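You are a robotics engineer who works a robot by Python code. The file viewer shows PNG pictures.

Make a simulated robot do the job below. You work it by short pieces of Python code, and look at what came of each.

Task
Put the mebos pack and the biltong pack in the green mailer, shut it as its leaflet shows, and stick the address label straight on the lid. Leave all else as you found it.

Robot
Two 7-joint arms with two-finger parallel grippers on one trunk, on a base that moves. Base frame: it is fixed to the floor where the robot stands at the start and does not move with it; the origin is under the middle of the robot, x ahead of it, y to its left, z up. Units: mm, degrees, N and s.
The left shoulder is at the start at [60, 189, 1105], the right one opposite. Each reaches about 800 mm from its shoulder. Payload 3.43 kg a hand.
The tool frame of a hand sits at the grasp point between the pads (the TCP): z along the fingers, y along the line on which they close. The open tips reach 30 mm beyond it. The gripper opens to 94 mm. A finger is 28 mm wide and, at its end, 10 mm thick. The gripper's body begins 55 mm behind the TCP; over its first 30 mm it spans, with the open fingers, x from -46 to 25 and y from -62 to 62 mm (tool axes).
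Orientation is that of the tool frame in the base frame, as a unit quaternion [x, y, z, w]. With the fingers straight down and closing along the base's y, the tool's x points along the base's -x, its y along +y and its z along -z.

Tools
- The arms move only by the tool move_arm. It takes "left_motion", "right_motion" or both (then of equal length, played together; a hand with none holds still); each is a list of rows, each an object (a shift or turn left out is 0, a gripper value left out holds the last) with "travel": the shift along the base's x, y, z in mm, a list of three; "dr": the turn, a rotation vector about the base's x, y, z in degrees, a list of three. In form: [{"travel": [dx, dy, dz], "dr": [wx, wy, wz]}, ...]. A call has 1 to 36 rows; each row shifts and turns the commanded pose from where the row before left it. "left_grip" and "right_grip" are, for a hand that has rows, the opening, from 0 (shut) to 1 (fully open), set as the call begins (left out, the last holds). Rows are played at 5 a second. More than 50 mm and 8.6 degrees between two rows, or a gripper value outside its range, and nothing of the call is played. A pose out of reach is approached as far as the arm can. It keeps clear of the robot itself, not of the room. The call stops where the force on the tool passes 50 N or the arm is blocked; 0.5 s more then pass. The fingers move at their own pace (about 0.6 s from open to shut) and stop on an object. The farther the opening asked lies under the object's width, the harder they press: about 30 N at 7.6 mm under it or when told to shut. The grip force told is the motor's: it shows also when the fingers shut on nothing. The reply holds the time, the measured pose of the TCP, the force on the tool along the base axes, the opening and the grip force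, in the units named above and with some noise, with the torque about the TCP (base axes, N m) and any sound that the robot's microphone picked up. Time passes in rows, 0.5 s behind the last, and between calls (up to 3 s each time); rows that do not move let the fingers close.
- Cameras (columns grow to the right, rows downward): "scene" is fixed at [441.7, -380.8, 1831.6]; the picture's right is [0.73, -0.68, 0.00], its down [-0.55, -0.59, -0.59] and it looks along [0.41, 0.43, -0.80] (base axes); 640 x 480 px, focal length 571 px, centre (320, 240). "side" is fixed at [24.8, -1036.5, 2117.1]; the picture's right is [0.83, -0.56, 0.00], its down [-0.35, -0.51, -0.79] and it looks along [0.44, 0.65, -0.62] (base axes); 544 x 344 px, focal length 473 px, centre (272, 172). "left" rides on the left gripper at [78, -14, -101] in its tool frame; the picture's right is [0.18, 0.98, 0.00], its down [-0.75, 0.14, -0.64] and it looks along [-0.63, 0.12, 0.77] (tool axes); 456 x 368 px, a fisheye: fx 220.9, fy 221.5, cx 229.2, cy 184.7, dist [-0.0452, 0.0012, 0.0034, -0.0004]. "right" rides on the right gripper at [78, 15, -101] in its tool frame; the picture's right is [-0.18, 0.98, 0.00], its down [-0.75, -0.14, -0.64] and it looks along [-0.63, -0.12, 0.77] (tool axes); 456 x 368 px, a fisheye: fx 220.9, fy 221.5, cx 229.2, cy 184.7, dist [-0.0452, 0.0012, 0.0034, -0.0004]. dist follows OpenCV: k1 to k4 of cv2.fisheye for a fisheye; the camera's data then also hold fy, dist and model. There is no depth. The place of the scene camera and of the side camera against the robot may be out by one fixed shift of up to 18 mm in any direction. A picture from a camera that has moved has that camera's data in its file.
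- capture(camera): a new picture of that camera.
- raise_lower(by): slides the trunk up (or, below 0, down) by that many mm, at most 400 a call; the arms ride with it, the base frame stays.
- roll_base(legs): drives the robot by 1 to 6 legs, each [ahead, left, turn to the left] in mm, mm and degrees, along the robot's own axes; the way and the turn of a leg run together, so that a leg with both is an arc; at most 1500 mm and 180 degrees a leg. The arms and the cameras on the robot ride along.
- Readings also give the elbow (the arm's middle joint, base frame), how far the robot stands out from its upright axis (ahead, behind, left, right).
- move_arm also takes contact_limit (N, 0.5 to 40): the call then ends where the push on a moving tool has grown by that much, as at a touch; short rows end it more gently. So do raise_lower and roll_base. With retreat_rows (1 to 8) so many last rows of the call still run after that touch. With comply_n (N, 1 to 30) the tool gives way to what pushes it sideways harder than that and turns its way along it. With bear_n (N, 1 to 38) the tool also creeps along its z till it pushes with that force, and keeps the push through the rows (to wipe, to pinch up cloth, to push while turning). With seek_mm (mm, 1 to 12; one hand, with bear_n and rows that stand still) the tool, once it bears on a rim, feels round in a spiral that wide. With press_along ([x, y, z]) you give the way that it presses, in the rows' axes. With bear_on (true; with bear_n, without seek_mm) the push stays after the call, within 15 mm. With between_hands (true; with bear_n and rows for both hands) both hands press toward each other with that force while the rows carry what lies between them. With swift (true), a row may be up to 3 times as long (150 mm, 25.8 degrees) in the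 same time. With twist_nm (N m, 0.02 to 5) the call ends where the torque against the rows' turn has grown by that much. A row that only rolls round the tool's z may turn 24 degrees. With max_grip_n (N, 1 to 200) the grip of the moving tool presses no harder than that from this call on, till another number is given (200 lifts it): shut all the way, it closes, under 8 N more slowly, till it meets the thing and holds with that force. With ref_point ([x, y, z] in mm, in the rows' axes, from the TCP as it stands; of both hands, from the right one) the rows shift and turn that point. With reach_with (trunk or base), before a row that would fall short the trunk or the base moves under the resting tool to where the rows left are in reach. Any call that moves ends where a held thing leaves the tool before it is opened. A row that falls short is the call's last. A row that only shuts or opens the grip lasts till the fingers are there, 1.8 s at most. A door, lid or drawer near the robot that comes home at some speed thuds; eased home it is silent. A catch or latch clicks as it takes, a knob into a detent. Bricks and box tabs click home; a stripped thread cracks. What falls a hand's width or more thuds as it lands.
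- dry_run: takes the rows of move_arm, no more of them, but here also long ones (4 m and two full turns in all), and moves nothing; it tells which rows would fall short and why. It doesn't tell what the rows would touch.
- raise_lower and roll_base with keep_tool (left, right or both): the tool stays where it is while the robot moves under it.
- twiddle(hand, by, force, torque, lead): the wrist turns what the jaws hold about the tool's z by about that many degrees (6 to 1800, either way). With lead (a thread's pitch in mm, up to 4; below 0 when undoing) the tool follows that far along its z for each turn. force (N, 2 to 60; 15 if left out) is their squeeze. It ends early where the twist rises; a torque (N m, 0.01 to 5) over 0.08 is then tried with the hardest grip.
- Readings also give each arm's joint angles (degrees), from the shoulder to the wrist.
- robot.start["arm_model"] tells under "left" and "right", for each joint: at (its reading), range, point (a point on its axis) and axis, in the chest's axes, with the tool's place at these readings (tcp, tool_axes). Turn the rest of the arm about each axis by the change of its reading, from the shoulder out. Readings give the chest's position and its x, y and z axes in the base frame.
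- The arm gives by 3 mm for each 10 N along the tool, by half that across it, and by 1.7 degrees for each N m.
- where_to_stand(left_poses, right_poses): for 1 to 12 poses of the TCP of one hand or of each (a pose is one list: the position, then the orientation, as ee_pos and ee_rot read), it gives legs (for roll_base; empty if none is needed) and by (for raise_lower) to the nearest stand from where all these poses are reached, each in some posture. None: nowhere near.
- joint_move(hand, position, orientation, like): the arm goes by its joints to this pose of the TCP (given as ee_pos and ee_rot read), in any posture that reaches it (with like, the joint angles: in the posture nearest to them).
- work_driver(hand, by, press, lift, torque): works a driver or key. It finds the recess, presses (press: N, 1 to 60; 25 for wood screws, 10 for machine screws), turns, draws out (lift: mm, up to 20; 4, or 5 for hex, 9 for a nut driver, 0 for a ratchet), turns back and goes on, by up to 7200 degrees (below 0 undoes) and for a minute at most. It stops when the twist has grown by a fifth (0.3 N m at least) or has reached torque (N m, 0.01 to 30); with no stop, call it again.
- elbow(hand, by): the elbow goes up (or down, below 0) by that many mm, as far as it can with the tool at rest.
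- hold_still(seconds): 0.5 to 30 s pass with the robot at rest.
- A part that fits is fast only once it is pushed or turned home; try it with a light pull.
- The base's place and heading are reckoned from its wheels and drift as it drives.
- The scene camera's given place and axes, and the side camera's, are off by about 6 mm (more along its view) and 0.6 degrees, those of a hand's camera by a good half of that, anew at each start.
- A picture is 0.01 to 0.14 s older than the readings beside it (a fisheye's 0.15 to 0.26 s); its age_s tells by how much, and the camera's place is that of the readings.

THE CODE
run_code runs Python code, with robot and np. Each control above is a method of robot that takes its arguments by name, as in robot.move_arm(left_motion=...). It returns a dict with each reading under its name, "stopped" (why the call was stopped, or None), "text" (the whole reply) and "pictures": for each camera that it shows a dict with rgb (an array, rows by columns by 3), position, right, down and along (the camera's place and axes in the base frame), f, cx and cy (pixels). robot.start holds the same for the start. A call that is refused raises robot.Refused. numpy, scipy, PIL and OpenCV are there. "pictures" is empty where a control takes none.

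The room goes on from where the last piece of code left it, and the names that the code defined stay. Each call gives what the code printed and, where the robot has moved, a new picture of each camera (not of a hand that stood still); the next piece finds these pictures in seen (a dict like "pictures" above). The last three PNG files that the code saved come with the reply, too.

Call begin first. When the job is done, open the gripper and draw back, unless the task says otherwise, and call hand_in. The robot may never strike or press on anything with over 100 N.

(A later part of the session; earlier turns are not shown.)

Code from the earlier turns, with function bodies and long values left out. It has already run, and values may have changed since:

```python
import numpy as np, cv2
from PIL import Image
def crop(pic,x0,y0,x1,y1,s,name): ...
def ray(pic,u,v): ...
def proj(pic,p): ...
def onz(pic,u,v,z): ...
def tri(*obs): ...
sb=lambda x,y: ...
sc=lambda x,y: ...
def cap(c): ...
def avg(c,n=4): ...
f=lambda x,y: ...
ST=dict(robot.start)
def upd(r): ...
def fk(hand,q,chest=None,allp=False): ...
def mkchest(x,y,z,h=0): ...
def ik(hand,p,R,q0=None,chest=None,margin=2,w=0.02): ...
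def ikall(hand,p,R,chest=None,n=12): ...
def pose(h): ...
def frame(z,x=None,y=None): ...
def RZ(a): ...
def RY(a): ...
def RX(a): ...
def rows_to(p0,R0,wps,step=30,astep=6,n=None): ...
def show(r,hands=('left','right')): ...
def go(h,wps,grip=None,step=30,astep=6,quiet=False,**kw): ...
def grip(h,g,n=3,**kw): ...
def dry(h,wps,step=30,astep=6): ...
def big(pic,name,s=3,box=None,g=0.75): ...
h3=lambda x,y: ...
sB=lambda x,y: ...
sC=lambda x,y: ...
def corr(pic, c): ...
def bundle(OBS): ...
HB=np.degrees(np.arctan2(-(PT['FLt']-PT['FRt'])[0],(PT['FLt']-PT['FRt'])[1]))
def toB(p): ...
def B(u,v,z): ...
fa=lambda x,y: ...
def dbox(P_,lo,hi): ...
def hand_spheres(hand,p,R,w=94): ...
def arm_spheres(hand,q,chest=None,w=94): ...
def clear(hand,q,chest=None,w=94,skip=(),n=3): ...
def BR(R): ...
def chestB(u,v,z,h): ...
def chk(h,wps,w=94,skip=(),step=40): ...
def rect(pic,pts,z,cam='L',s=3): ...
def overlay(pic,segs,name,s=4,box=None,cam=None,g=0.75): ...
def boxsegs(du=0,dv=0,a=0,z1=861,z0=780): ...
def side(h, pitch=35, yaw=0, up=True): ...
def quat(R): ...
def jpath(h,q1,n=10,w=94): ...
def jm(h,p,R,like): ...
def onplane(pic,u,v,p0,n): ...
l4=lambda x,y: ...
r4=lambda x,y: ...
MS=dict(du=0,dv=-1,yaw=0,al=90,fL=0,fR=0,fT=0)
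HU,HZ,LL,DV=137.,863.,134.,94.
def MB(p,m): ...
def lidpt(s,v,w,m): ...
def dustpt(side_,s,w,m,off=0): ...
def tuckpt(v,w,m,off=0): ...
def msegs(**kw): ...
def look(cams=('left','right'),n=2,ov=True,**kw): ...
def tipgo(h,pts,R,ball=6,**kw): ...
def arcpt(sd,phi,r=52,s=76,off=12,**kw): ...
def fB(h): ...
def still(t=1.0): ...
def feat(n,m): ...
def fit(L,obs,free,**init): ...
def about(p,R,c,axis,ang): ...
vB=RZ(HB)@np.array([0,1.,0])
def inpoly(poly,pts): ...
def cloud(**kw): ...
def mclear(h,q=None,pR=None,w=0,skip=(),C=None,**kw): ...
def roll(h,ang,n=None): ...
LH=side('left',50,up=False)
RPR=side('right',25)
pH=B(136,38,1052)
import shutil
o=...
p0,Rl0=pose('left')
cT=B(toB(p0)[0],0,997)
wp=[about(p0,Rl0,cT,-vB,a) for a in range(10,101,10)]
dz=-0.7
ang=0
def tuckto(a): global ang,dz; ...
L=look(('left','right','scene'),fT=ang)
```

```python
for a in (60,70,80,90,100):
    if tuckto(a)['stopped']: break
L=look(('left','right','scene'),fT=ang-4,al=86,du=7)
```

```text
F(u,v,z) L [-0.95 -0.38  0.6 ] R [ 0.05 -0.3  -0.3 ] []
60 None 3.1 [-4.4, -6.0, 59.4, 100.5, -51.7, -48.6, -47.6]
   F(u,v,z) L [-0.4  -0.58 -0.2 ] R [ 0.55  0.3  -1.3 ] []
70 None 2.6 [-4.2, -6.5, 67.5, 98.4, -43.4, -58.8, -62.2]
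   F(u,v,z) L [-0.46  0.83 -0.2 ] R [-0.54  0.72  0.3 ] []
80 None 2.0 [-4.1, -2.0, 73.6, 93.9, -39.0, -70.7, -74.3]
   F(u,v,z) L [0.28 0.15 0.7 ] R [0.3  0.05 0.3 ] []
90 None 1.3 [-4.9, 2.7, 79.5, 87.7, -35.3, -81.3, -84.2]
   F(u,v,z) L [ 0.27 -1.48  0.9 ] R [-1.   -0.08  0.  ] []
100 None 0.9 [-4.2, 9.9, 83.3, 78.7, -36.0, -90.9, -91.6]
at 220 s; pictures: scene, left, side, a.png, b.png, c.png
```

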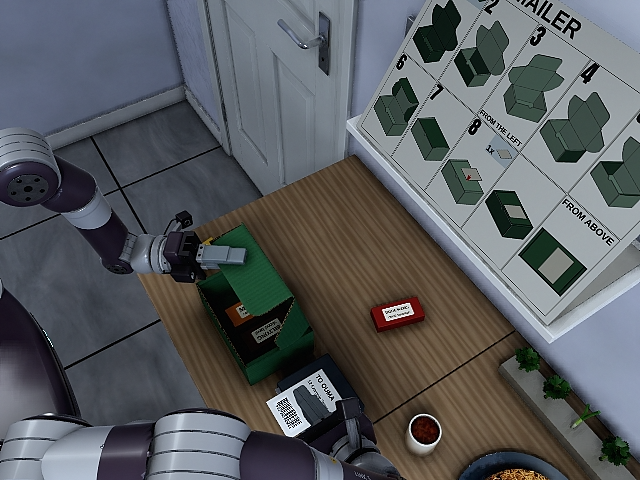

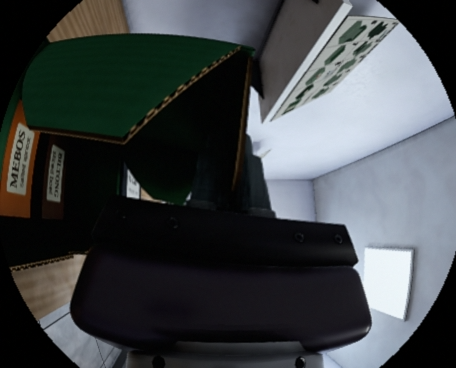

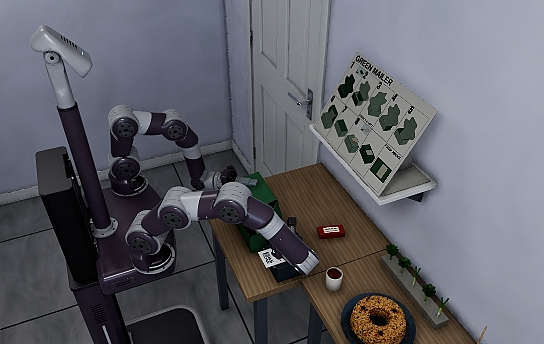

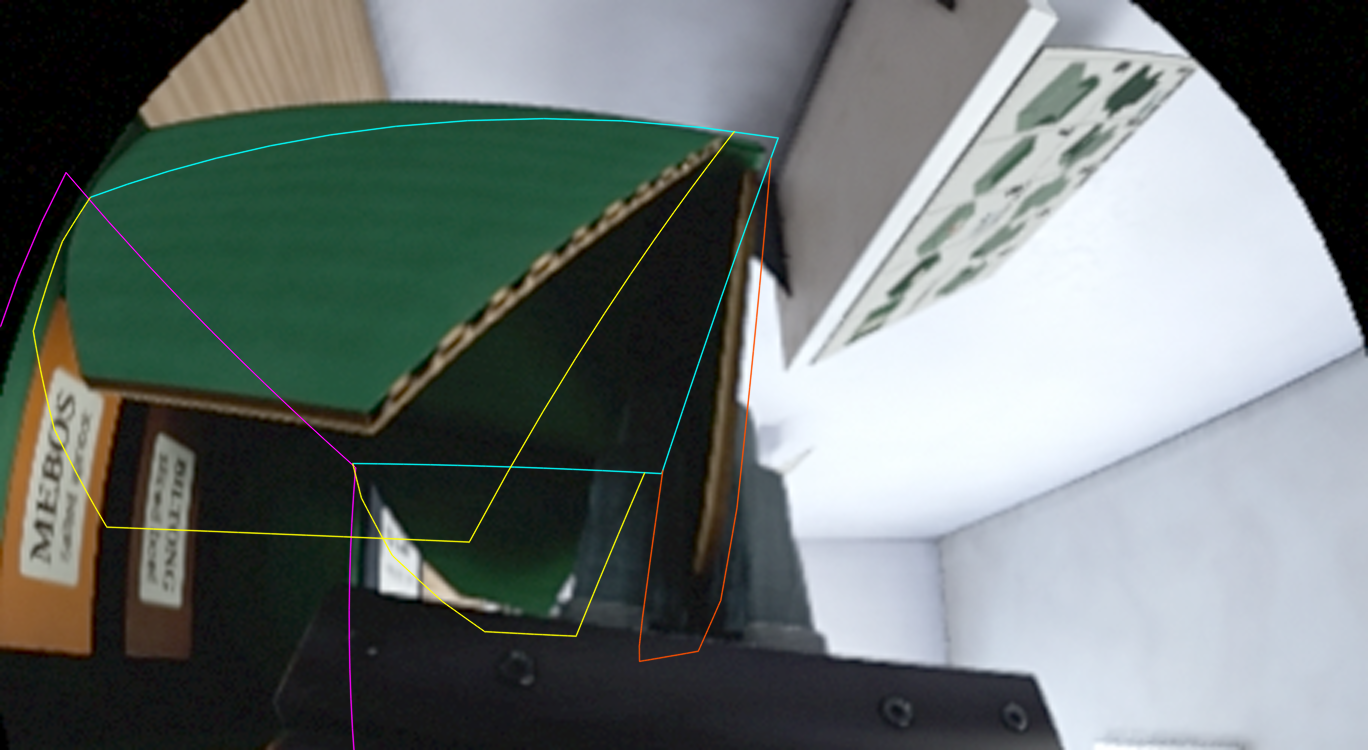

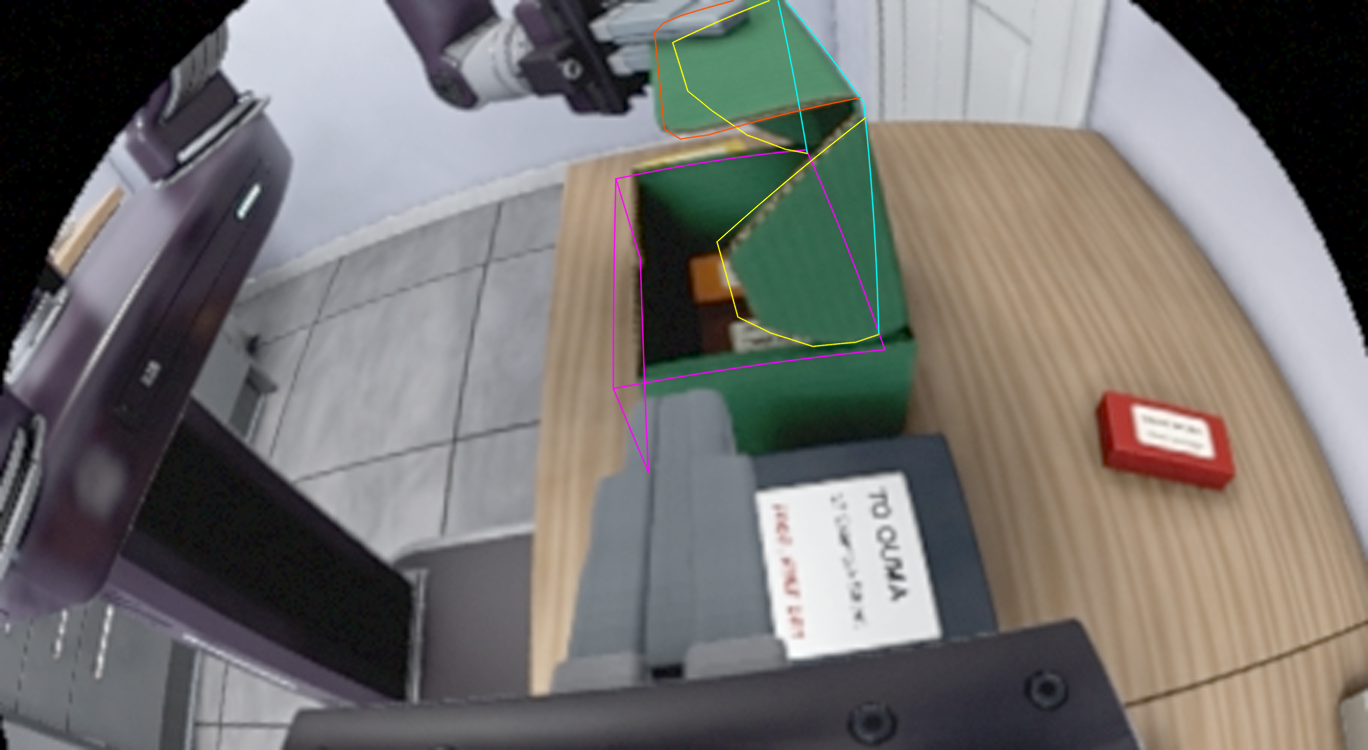

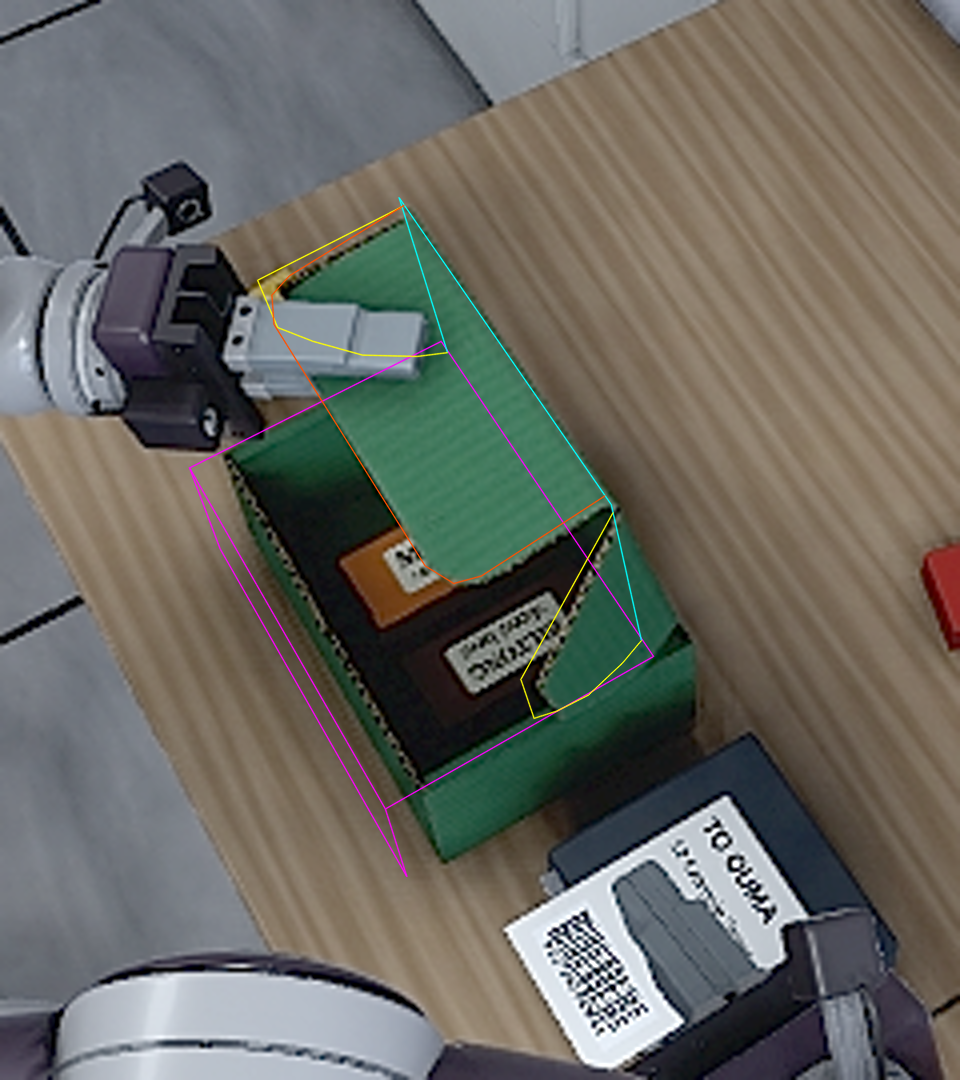

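```python
tuckto(108)
uB=RZ(HB)@np.array([1.,0,0])
wp=[]
for a,du_,z_ in [(100,4,1.5),(90,9,2.3),(80,14,3),(70,18,3.5)]:
    pp,RR=about(p0,Rl0,cT,-vB,a); wp.append((pp+uB*du_+[0,0,z_],RR))
go('left',wp,astep=2.5,contact_limit=10); still(1)
grip('left',0.3,n=4)
p,R=pose('left'); go('left',(p-R[:,2]*85,R),step=12)
L=look(('left','right','scene'),fT=65,al=88,du=22,dv=1)
```

```text
F(u,v,z) L [1.14 0.41 0.  ] R [ 0.72 -0.07 -1.2 ] []
108 None 0.5 [-4.2, 17.2, 85.3, 70.2, -36.7, -97.9, -97.4]
t=225.5 stopped=None
 left p=[ 714.7  129.6 1018.4] z=[ 0.6  -0.75 -0.27] x=[ 0.73  0.65 -0.22] F=[-0.5, 0.3, 0.1] w=6.7 gf=30.1 q=[-4.4, -2.3, 65.9, 94.7, -43.2, -57.9, -61.7]
   F(u,v,z) L [0.46 0.8  0.6 ] R [ 0.29 -0.46  0.1 ] []
t=227.7 stopped=None
 left p=[ 715.7  131.  1018.8] z=[ 0.6  -0.75 -0.27] x=[ 0.73  0.65 -0.22] F=[0.3, -0.7, 0.0] w=28.0 gf=0.1 q=[-4.4, -2.4, 65.9, 94.8, -43.2, -57.9, -61.8]
t=229.8 stopped=None
 left p=[ 664.8  192.3 1042.2] z=[ 0.6  -0.76 -0.27] x=[ 0.73  0.65 -0.22] F=[0.0, 0.0, 1.0] w=28.0 gf=0.0 q=[8.2, -8.9, 60.7, 113.3, -54.3, -65.4, -64.5]
at 230 s; pictures: scene, left, side, a.png, b.png, c.png
```

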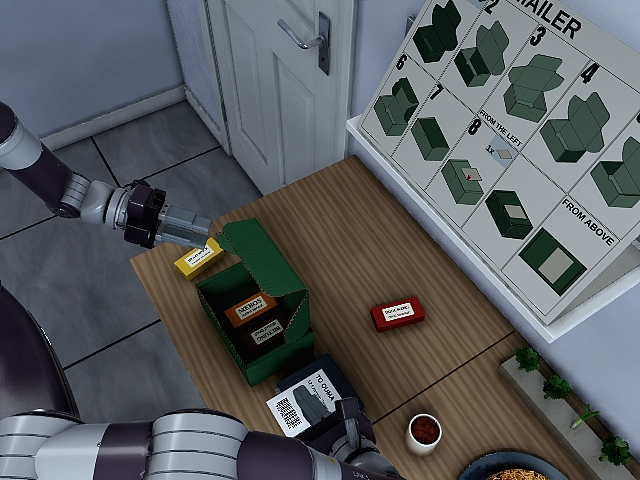

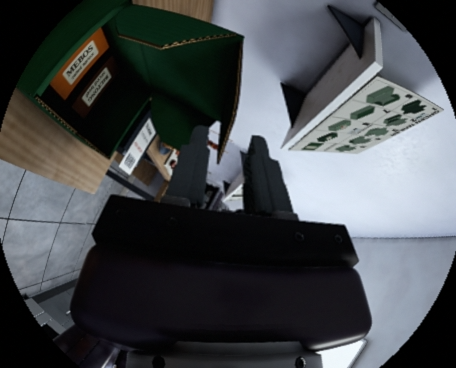

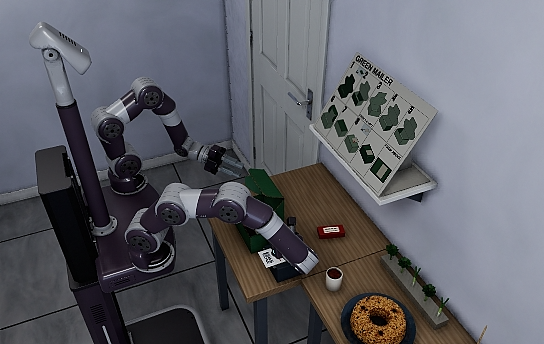

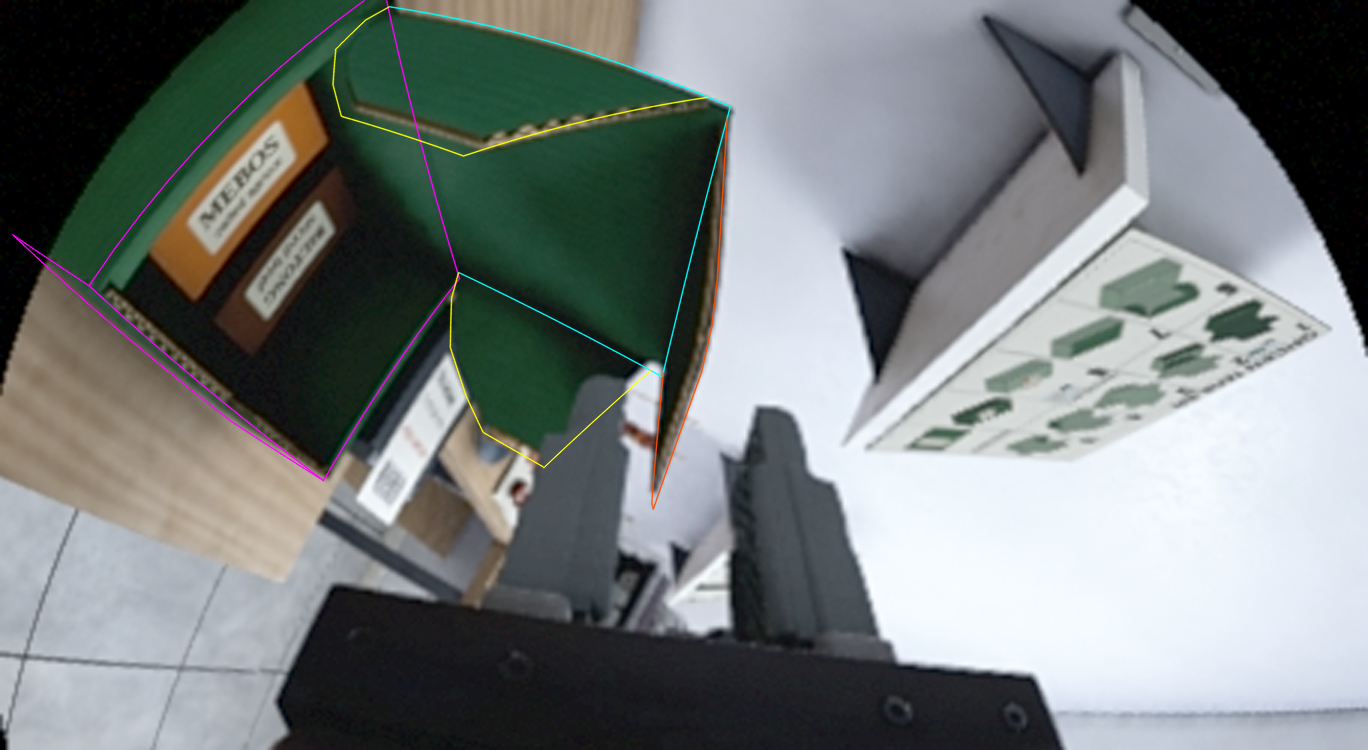

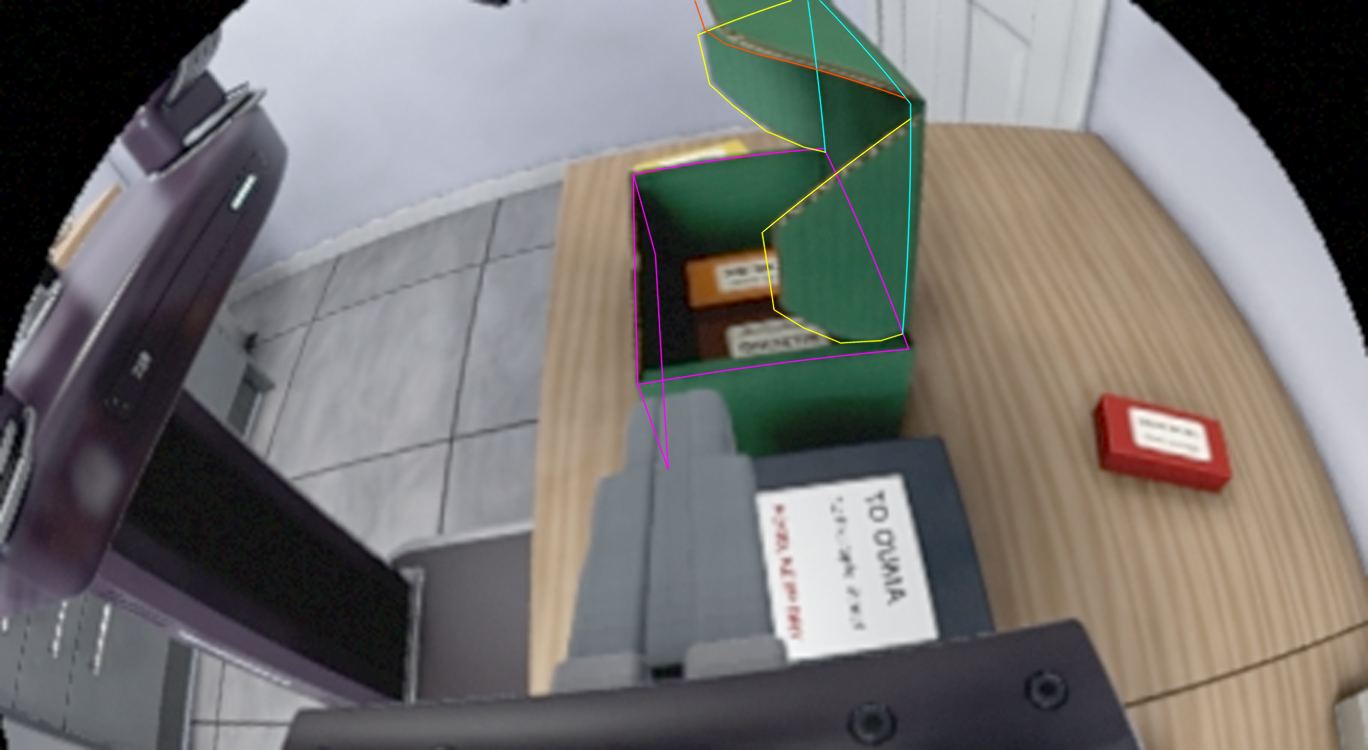

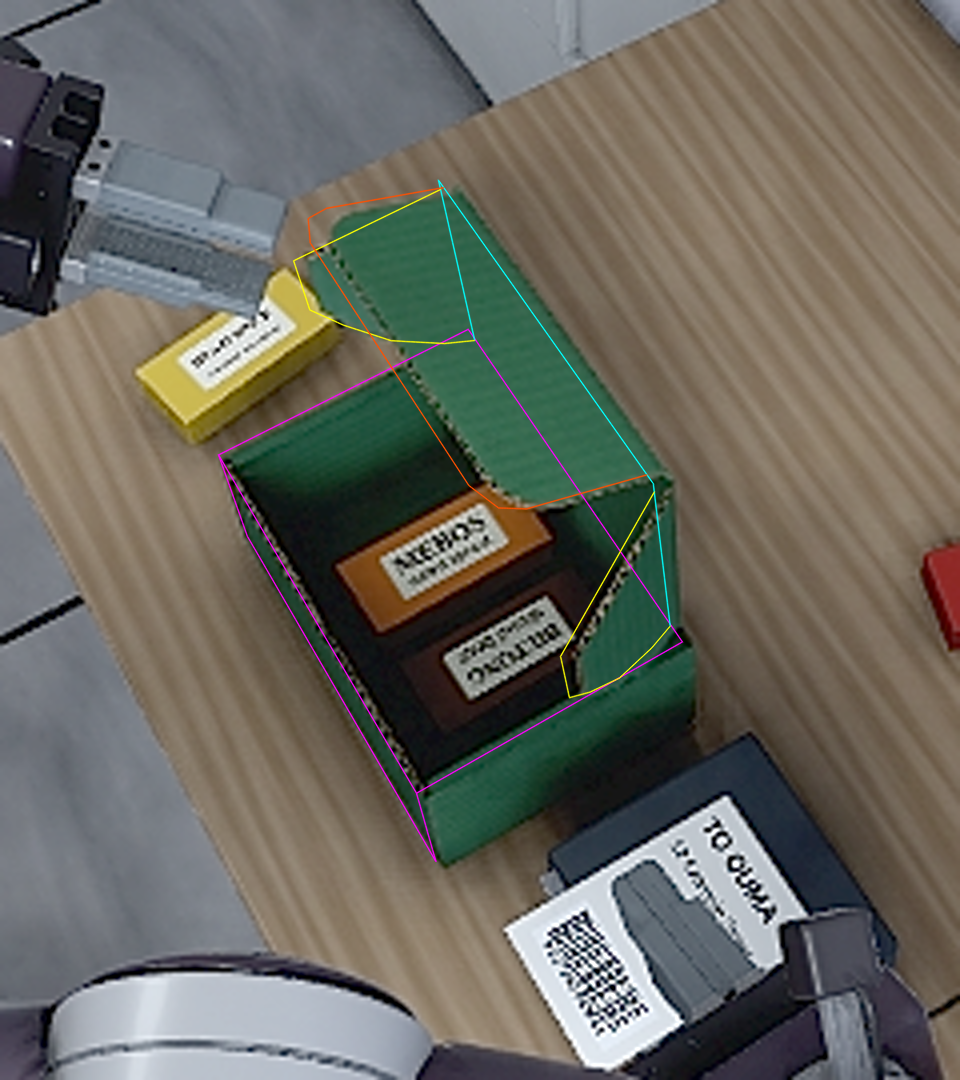

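```python
o=fit(L,[('scene','FLt',(222,455)),('scene','FRb',(444,868)),('scene','FRt',(424,797)),('scene','dL',(309,258)),('scene','dR',(573,657)),('scene','cR',(664,478)),('right','FRt',(639,379)),('right','FLt',(632,172)),('right','dR',(778,228)),('right','dL',(700,33)),('left','dL',(486,146)),('left','FLt',(92,287)),('left','FRt',(327,479))],['du','dv','yaw','al','fR','fL'],du=23,al=89)
MS.update(o); MS['fT']=66
p,R=pose('left')
go('left',[(B(60,200,1080),R),(B(90,230,1100),side('left',35,up=False))],step=20,grip=0)
roll('left',180)
def go2(wl,wr,step=20,astep=5,quiet=False,**kw):
    (pl,Rl),(pr,Rr)=pose('left'),pose('right'); A=[];Bq=[]
    for a,b in zip(wl,wr):
        n=max(len(rows_to(pl,Rl,[a],step,astep)),len(rows_to(pr,Rr,[b],step,astep)))
        A+=rows_to(pl,Rl,[a],n=n); Bq+=rows_to(pr,Rr,[b],n=n); pl,Rl=a; pr,Rr=b
    while A:
        r=upd(robot.move_arm(left_motion=A[:36],right_motion=Bq[:36],**kw)); A=A[36:];Bq=Bq[36:]
        if r['stopped']: break
    if not quiet: show(r)
    return r
def tip(p,R,ball=6): return (p-R[:,2]*(30-ball),R)
RP=side('left',25); RPR=side('right',25)
go2([tip(arcpt(1,66,r=32,s=95,off=45),RP)],[tip(arcpt(-1,62,r=32,s=95,off=45),RPR)])
L=look(('left','right','scene'))
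```

```text
{'du': 23.1, 'dv': -1.5, 'yaw': -0.2, 'al': 90.0, 'fR': 63.9, 'fL': 72.4} [0.6 1.3 0.7 1.8 1.  1.7 2.9 1.4 0.9 1.7 0.6 1.  0.3]
t=233.8 stopped=None
 left p=[ 736.1  323.  1098.3] z=[-0.14 -0.81 -0.57] x=[ 0.1   0.57 -0.82] F=[-0.5, 0.2, 0.3] w=0.0 gf=20.7 q=[26.6, 31.2, 16.1, 77.0, -133.0, -88.7, 47.6]
t=236.6 stopped=None
 left p=[ 735.4  323.5 1099.4] z=[-0.15 -0.8  -0.58] x=[-0.11 -0.57  0.82] F=[0.3, 0.1, -0.1] w=0.0 gf=20.7 q=[26.6, 25.1, 30.0, 66.5, -133.0, -90.6, -130.8]
t=238.9 stopped=None
 left p=[782.5 250.2 966.5] z=[-0.16 -0.89 -0.43] x=[-0.07 -0.42  0.9 ] F=[-0.3, 0.0, 0.2] w=0.0 gf=20.9 q=[18.8, 49.0, 30.8, 53.3, -120.9, -85.7, -136.1]
 right p=[725.3 -85.1 967.1] z=[ 0.16  0.89 -0.42] x=[0.08 0.42 0.91] F=[-0.6, 1.4, -0.5] w=0.1 gf=23.7 q=[19.8, 52.3, 23.5, 58.4, -121.0, -85.4, -137.5]
at 239 s; pictures: scene, right, left, side, a.png, b.png, c.png
```

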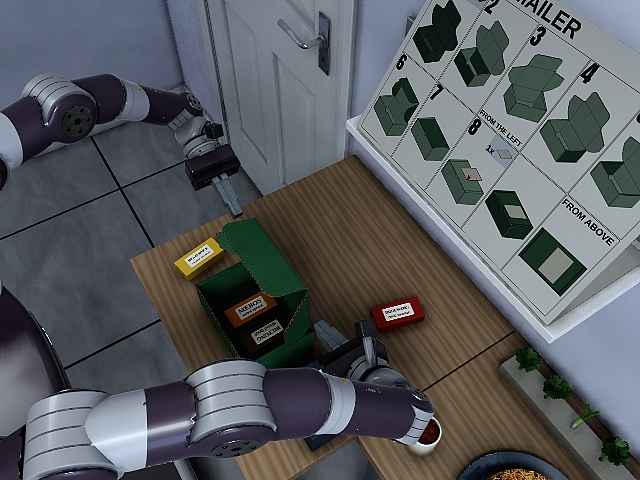

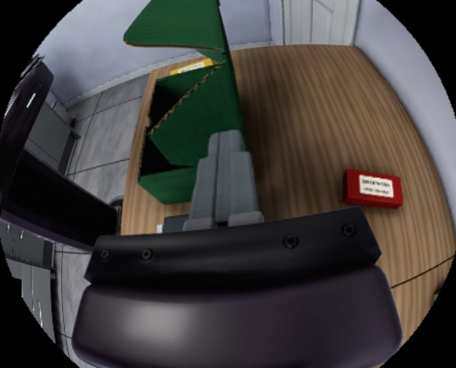

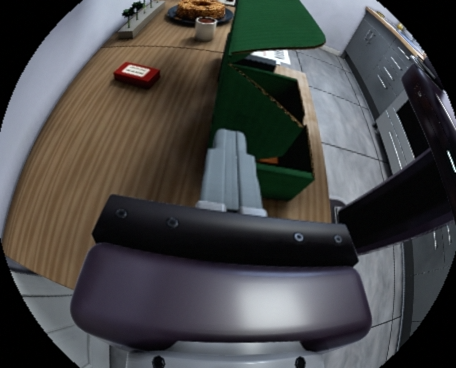

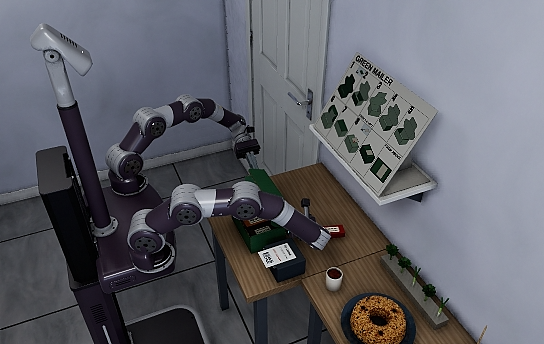

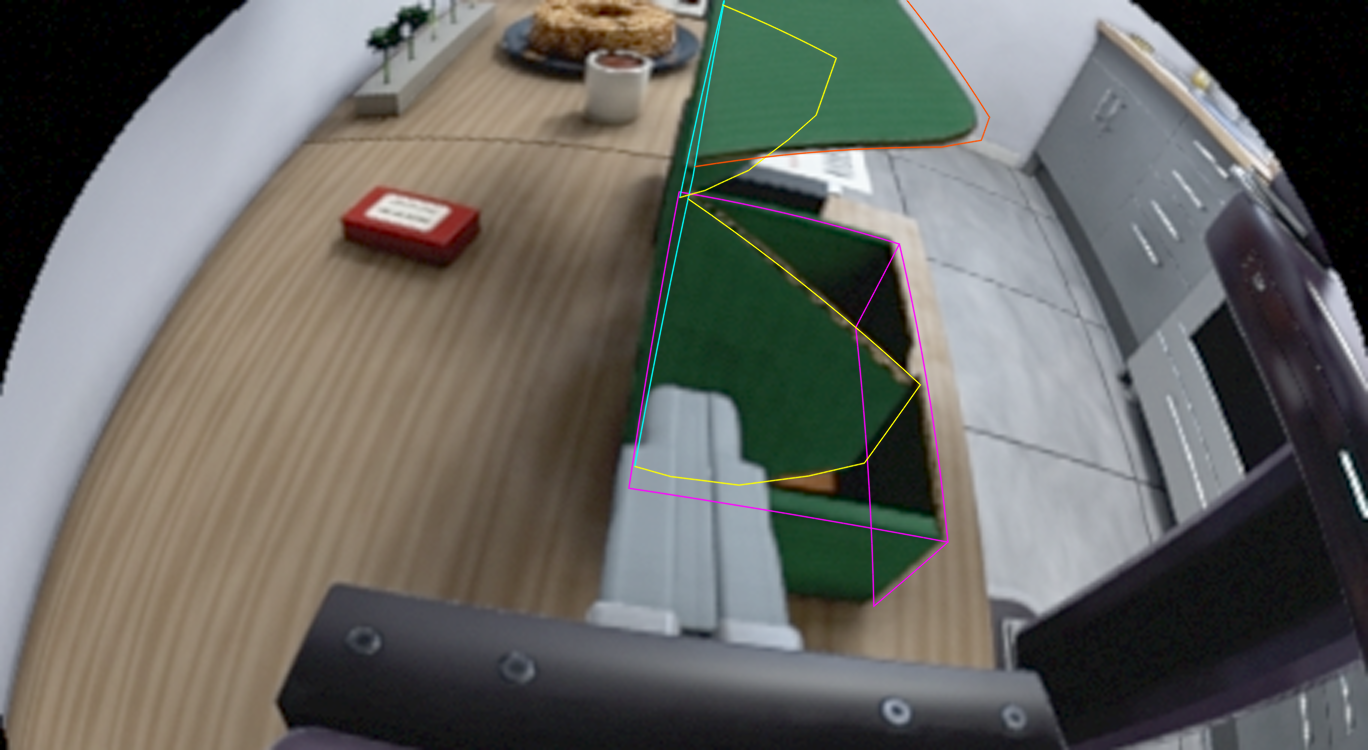

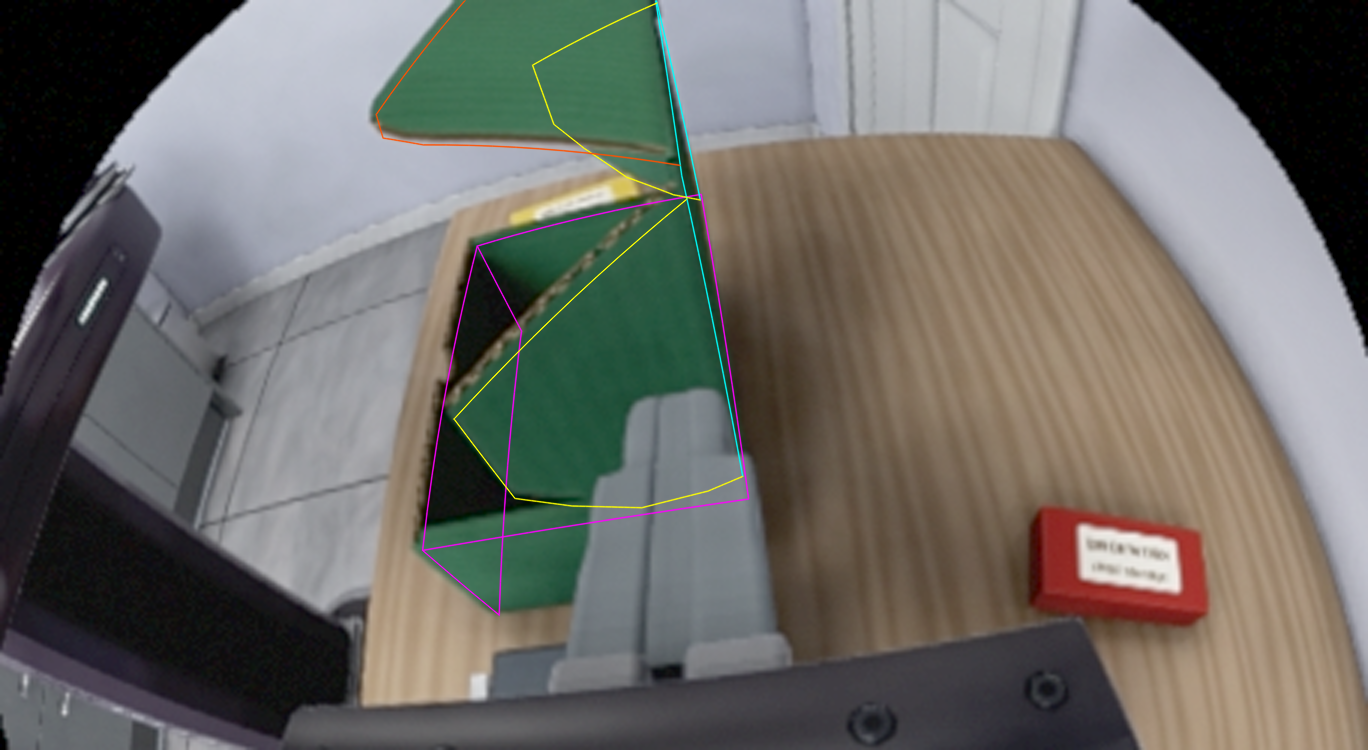

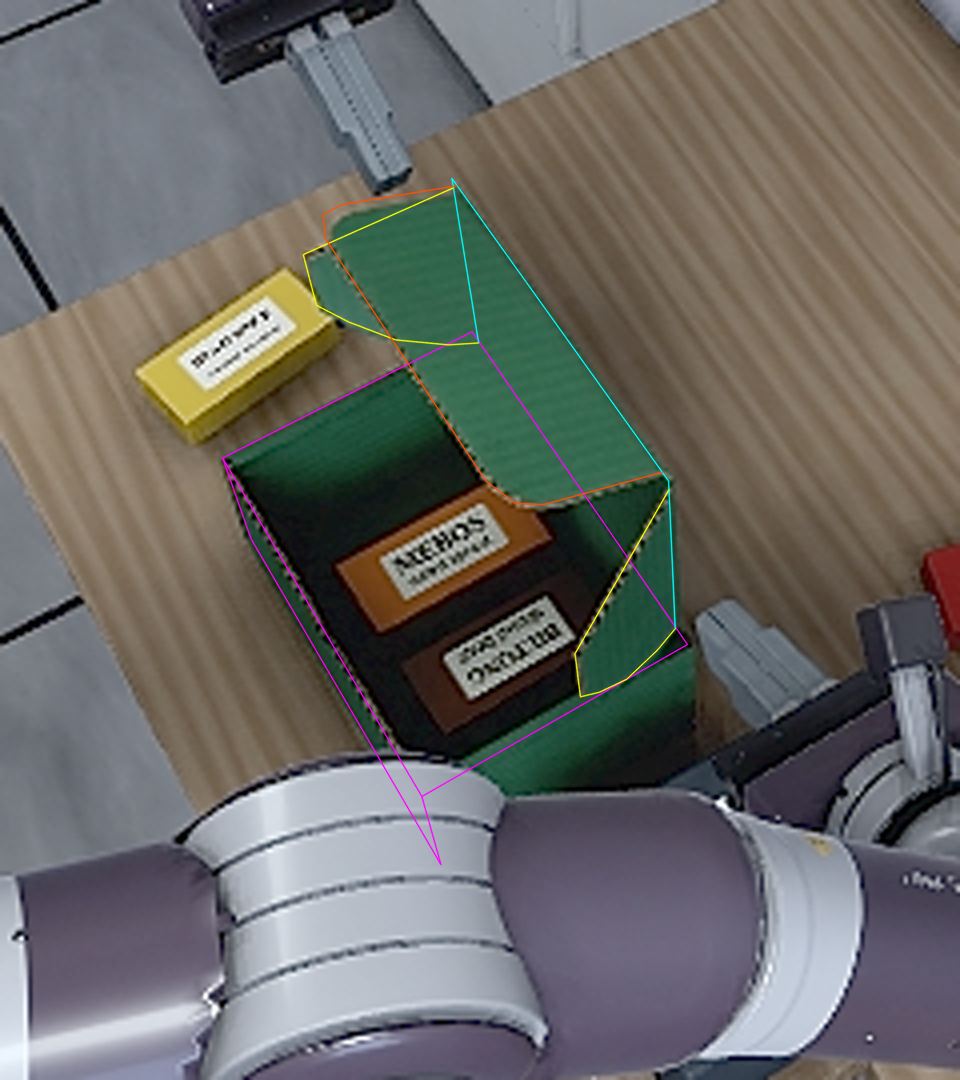

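```python
def both(fl,fr,al,r=30,s=95,off=14):
    return tip(arcpt(1,fl,r=r,s=s,off=off,al=al),RP),tip(arcpt(-1,fr,r=r,s=s,off=off,al=al),RPR)
seq=[both(72,64,90,off=20),both(72,64,90),both(82,75,90),both(91,86,90),both(98,95,90)]
r=go2([a for a,b in seq],[b for a,b in seq],step=4,contact_limit=10); still(2)
L=look(('left','right','scene'),fL=98,fR=95)
```

```text
t=242.4 stopped=None
 left p=[756.5 210.7 968.9] z=[-0.16 -0.89 -0.42] x=[-0.08 -0.41  0.91] F=[1.3, 1.8, 0.2] w=0.0 gf=20.7 q=[14.6, 41.3, 36.3, 60.9, -117.1, -80.6, -139.8]
 right p=[709.9 -39.6 969.5] z=[ 0.16  0.89 -0.42] x=[0.08 0.42 0.91] F=[-0.4, -3.1, -0.4] w=0.1 gf=22.8 q=[15.9, 44.1, 29.0, 67.3, -117.6, -80.0, -141.7]
   F(u,v,z) L [0.48 1.82 0.2 ] R [-0.13 -0.94 -0.1 ] []
at 244 s; pictures: scene, right, left, side, a.png, b.png, c.png
```

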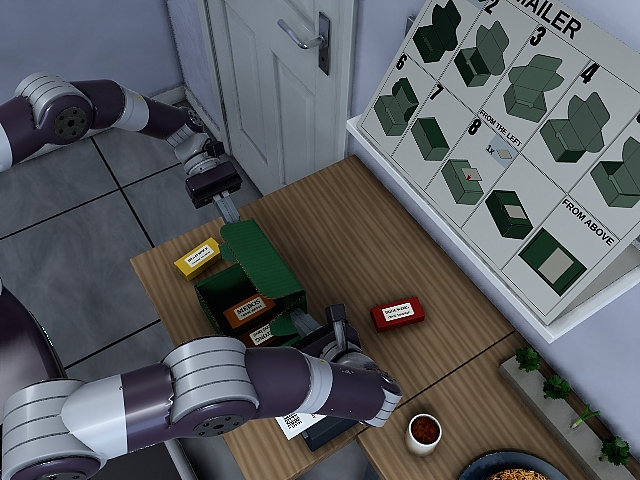

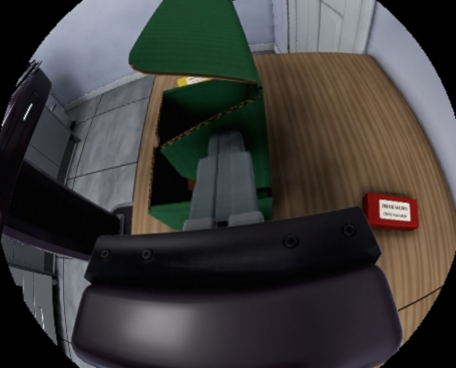

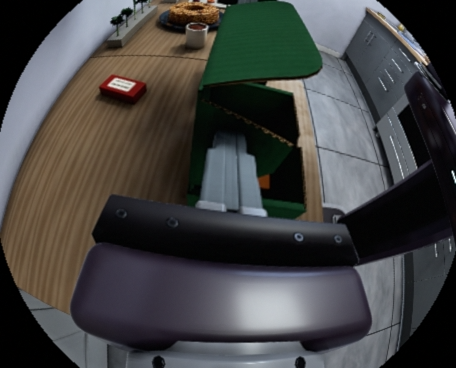

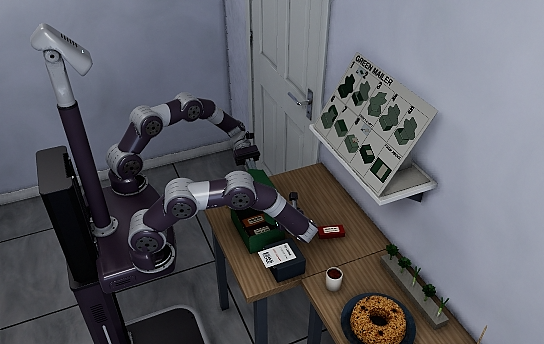

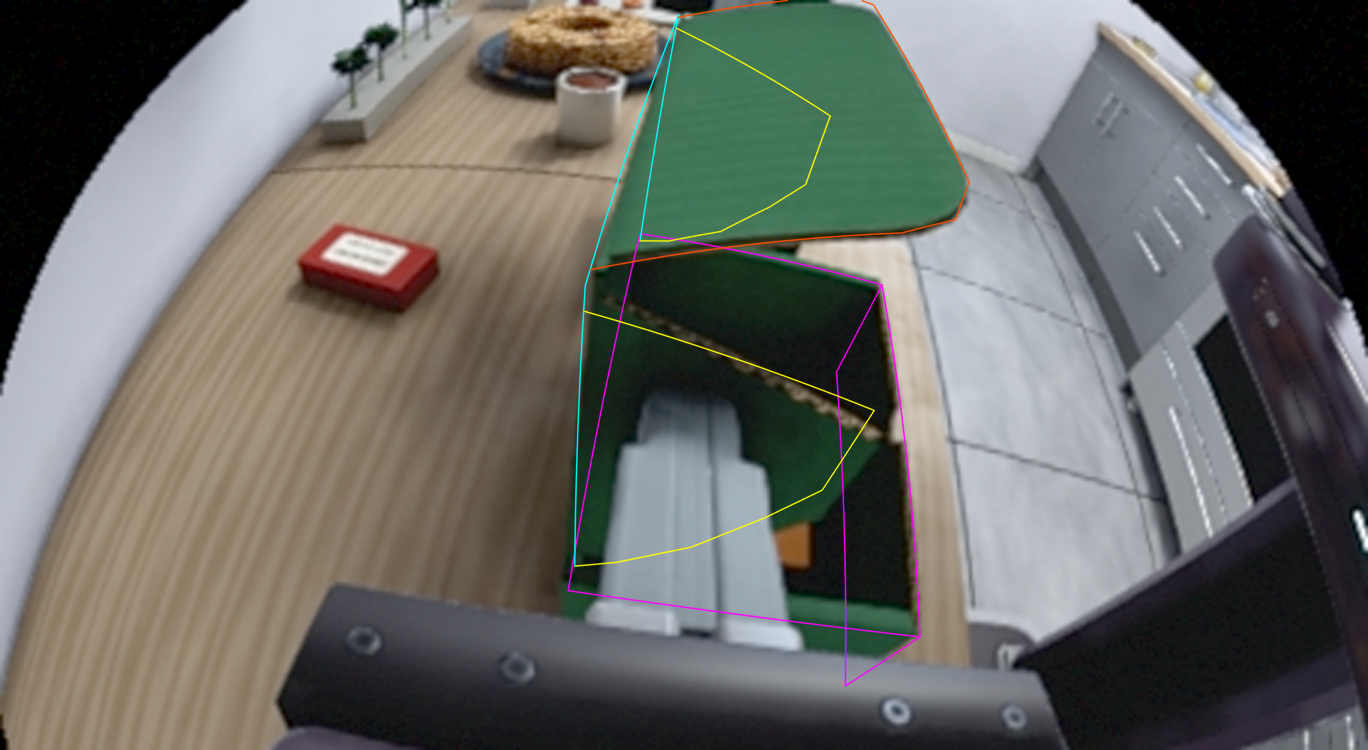

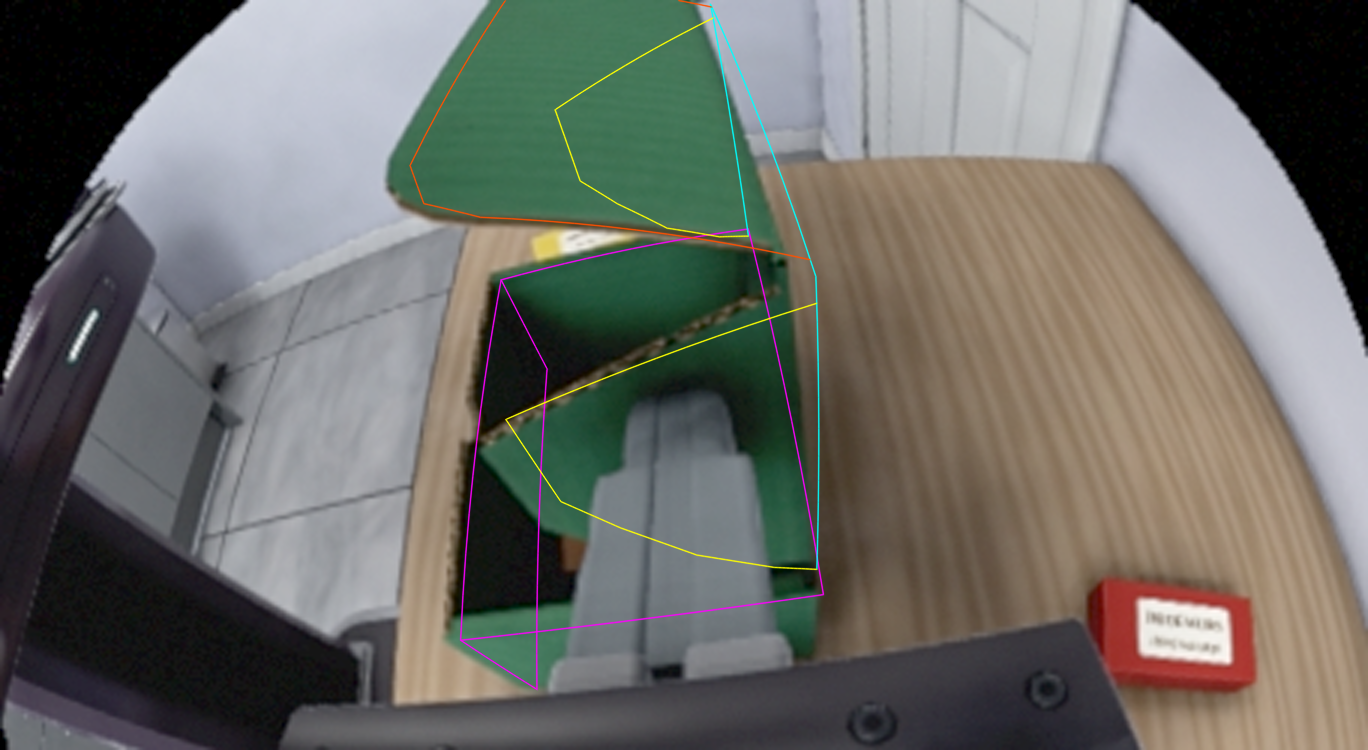

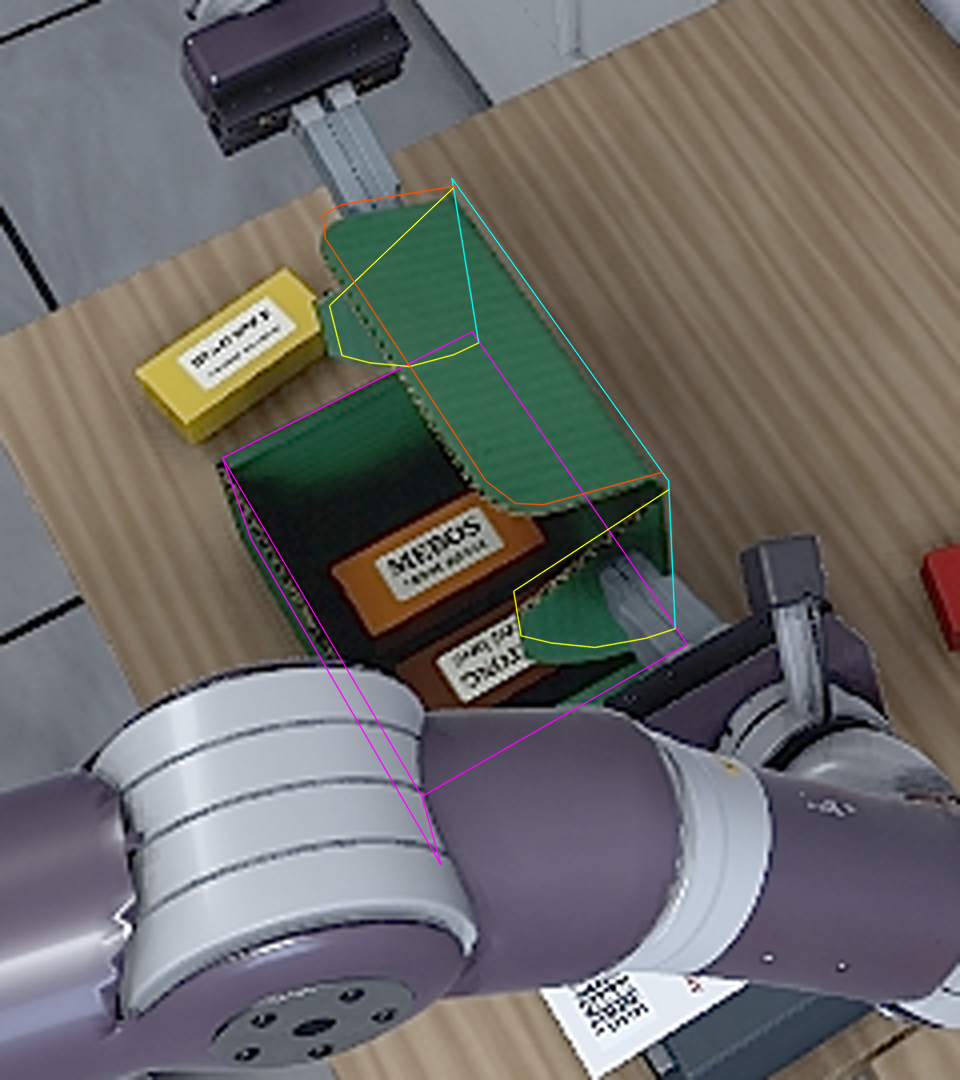

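```python
o=fit(L,[('scene','FLt',(218,461)),('scene','dL',(319,299)),('scene','dR',(517,613)),('right','FRt',(448,634)),('right','FLt',(490,273)),('right','dR',(479,443)),('right','dR0',(778,290)),('left','dL',(882,436)),('left','dL0',(600,297)),('left','FLt',(918,635)),('left','FRt',(882,283))],['du','dv','yaw','al','fR','fL'],fL=92,fR=90)
MS.update(du=o['du'],dv=o['dv'],yaw=o['yaw'])
def tipB(h):
    p,R=pose(h); return toB(p+R[:,2]*24)
def lidcoord(h,al):
    t=tipB(h); x=HU+MS['du']-t[0]; z=t[2]-HZ; a=np.radians(al)
    return x*np.cos(a)+z*np.sin(a), x*np.sin(a)-z*np.cos(a), t[1]
CO={h:lidcoord(h,o['al']) for h in ('left','right')}; print(CO)
def drag(al,inw):
    out=[]
    for h,sd,R in (('left',1,RP),('right',-1,RPR)):
        s,w,v=CO[h]; q=lidpt(s,v-sd*inw,w,dict(al=al)); out.append(tip(B(q[0]+MS['du'],q[1],q[2]),R))
    return out
seq=[drag(o['al'],3)]+[drag(a,3) for a in (82,78,74,70)]
r=go2([a for a,b in seq],[b for a,b in seq],step=3,contact_limit=10); still(1.5)
L=look(('left','right','scene'),fL=98,fR=95,al=70)
```

```text
{'du': 20.6, 'dv': -1.7, 'yaw': -1.4, 'al': 88.9, 'fR': 90.9, 'fL': 93.0} [1.5 0.6 3.  1.4 3.9 1.  7.8 0.9 3.4 1.7 2.9]
{'left': (np.float64(96.31068973224531), np.float64(25.746157537438144), np.float64(103.2254670458579)), 'right': (np.float64(96.7527173267046), np.float64(26.64537932793631), np.float64(-107.94790205077929))}
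t=248.0 stopped=None
 left p=[727.6 212.9 955.8] z=[-0.17 -0.89 -0.42] x=[-0.07 -0.42  0.91] F=[-0.3, 2.2, 2.5] w=0.0 gf=21.1 q=[15.2, 37.2, 40.8, 66.2, -117.0, -78.5, -144.9]
 right p=[681.5 -31.1 955.4] z=[ 0.17  0.89 -0.42] x=[0.08 0.41 0.91] F=[0.8, -1.3, 1.6] w=0.1 gf=23.3 q=[16.6, 40.2, 33.4, 72.9, -116.8, -77.6, -147.4]
   F(u,v,z) L [-1.    2.16  1.3 ] R [ 1.09 -2.65  1.2 ] []
at 250 s; pictures: scene, right, left, side, a.png, b.png, c.png
```

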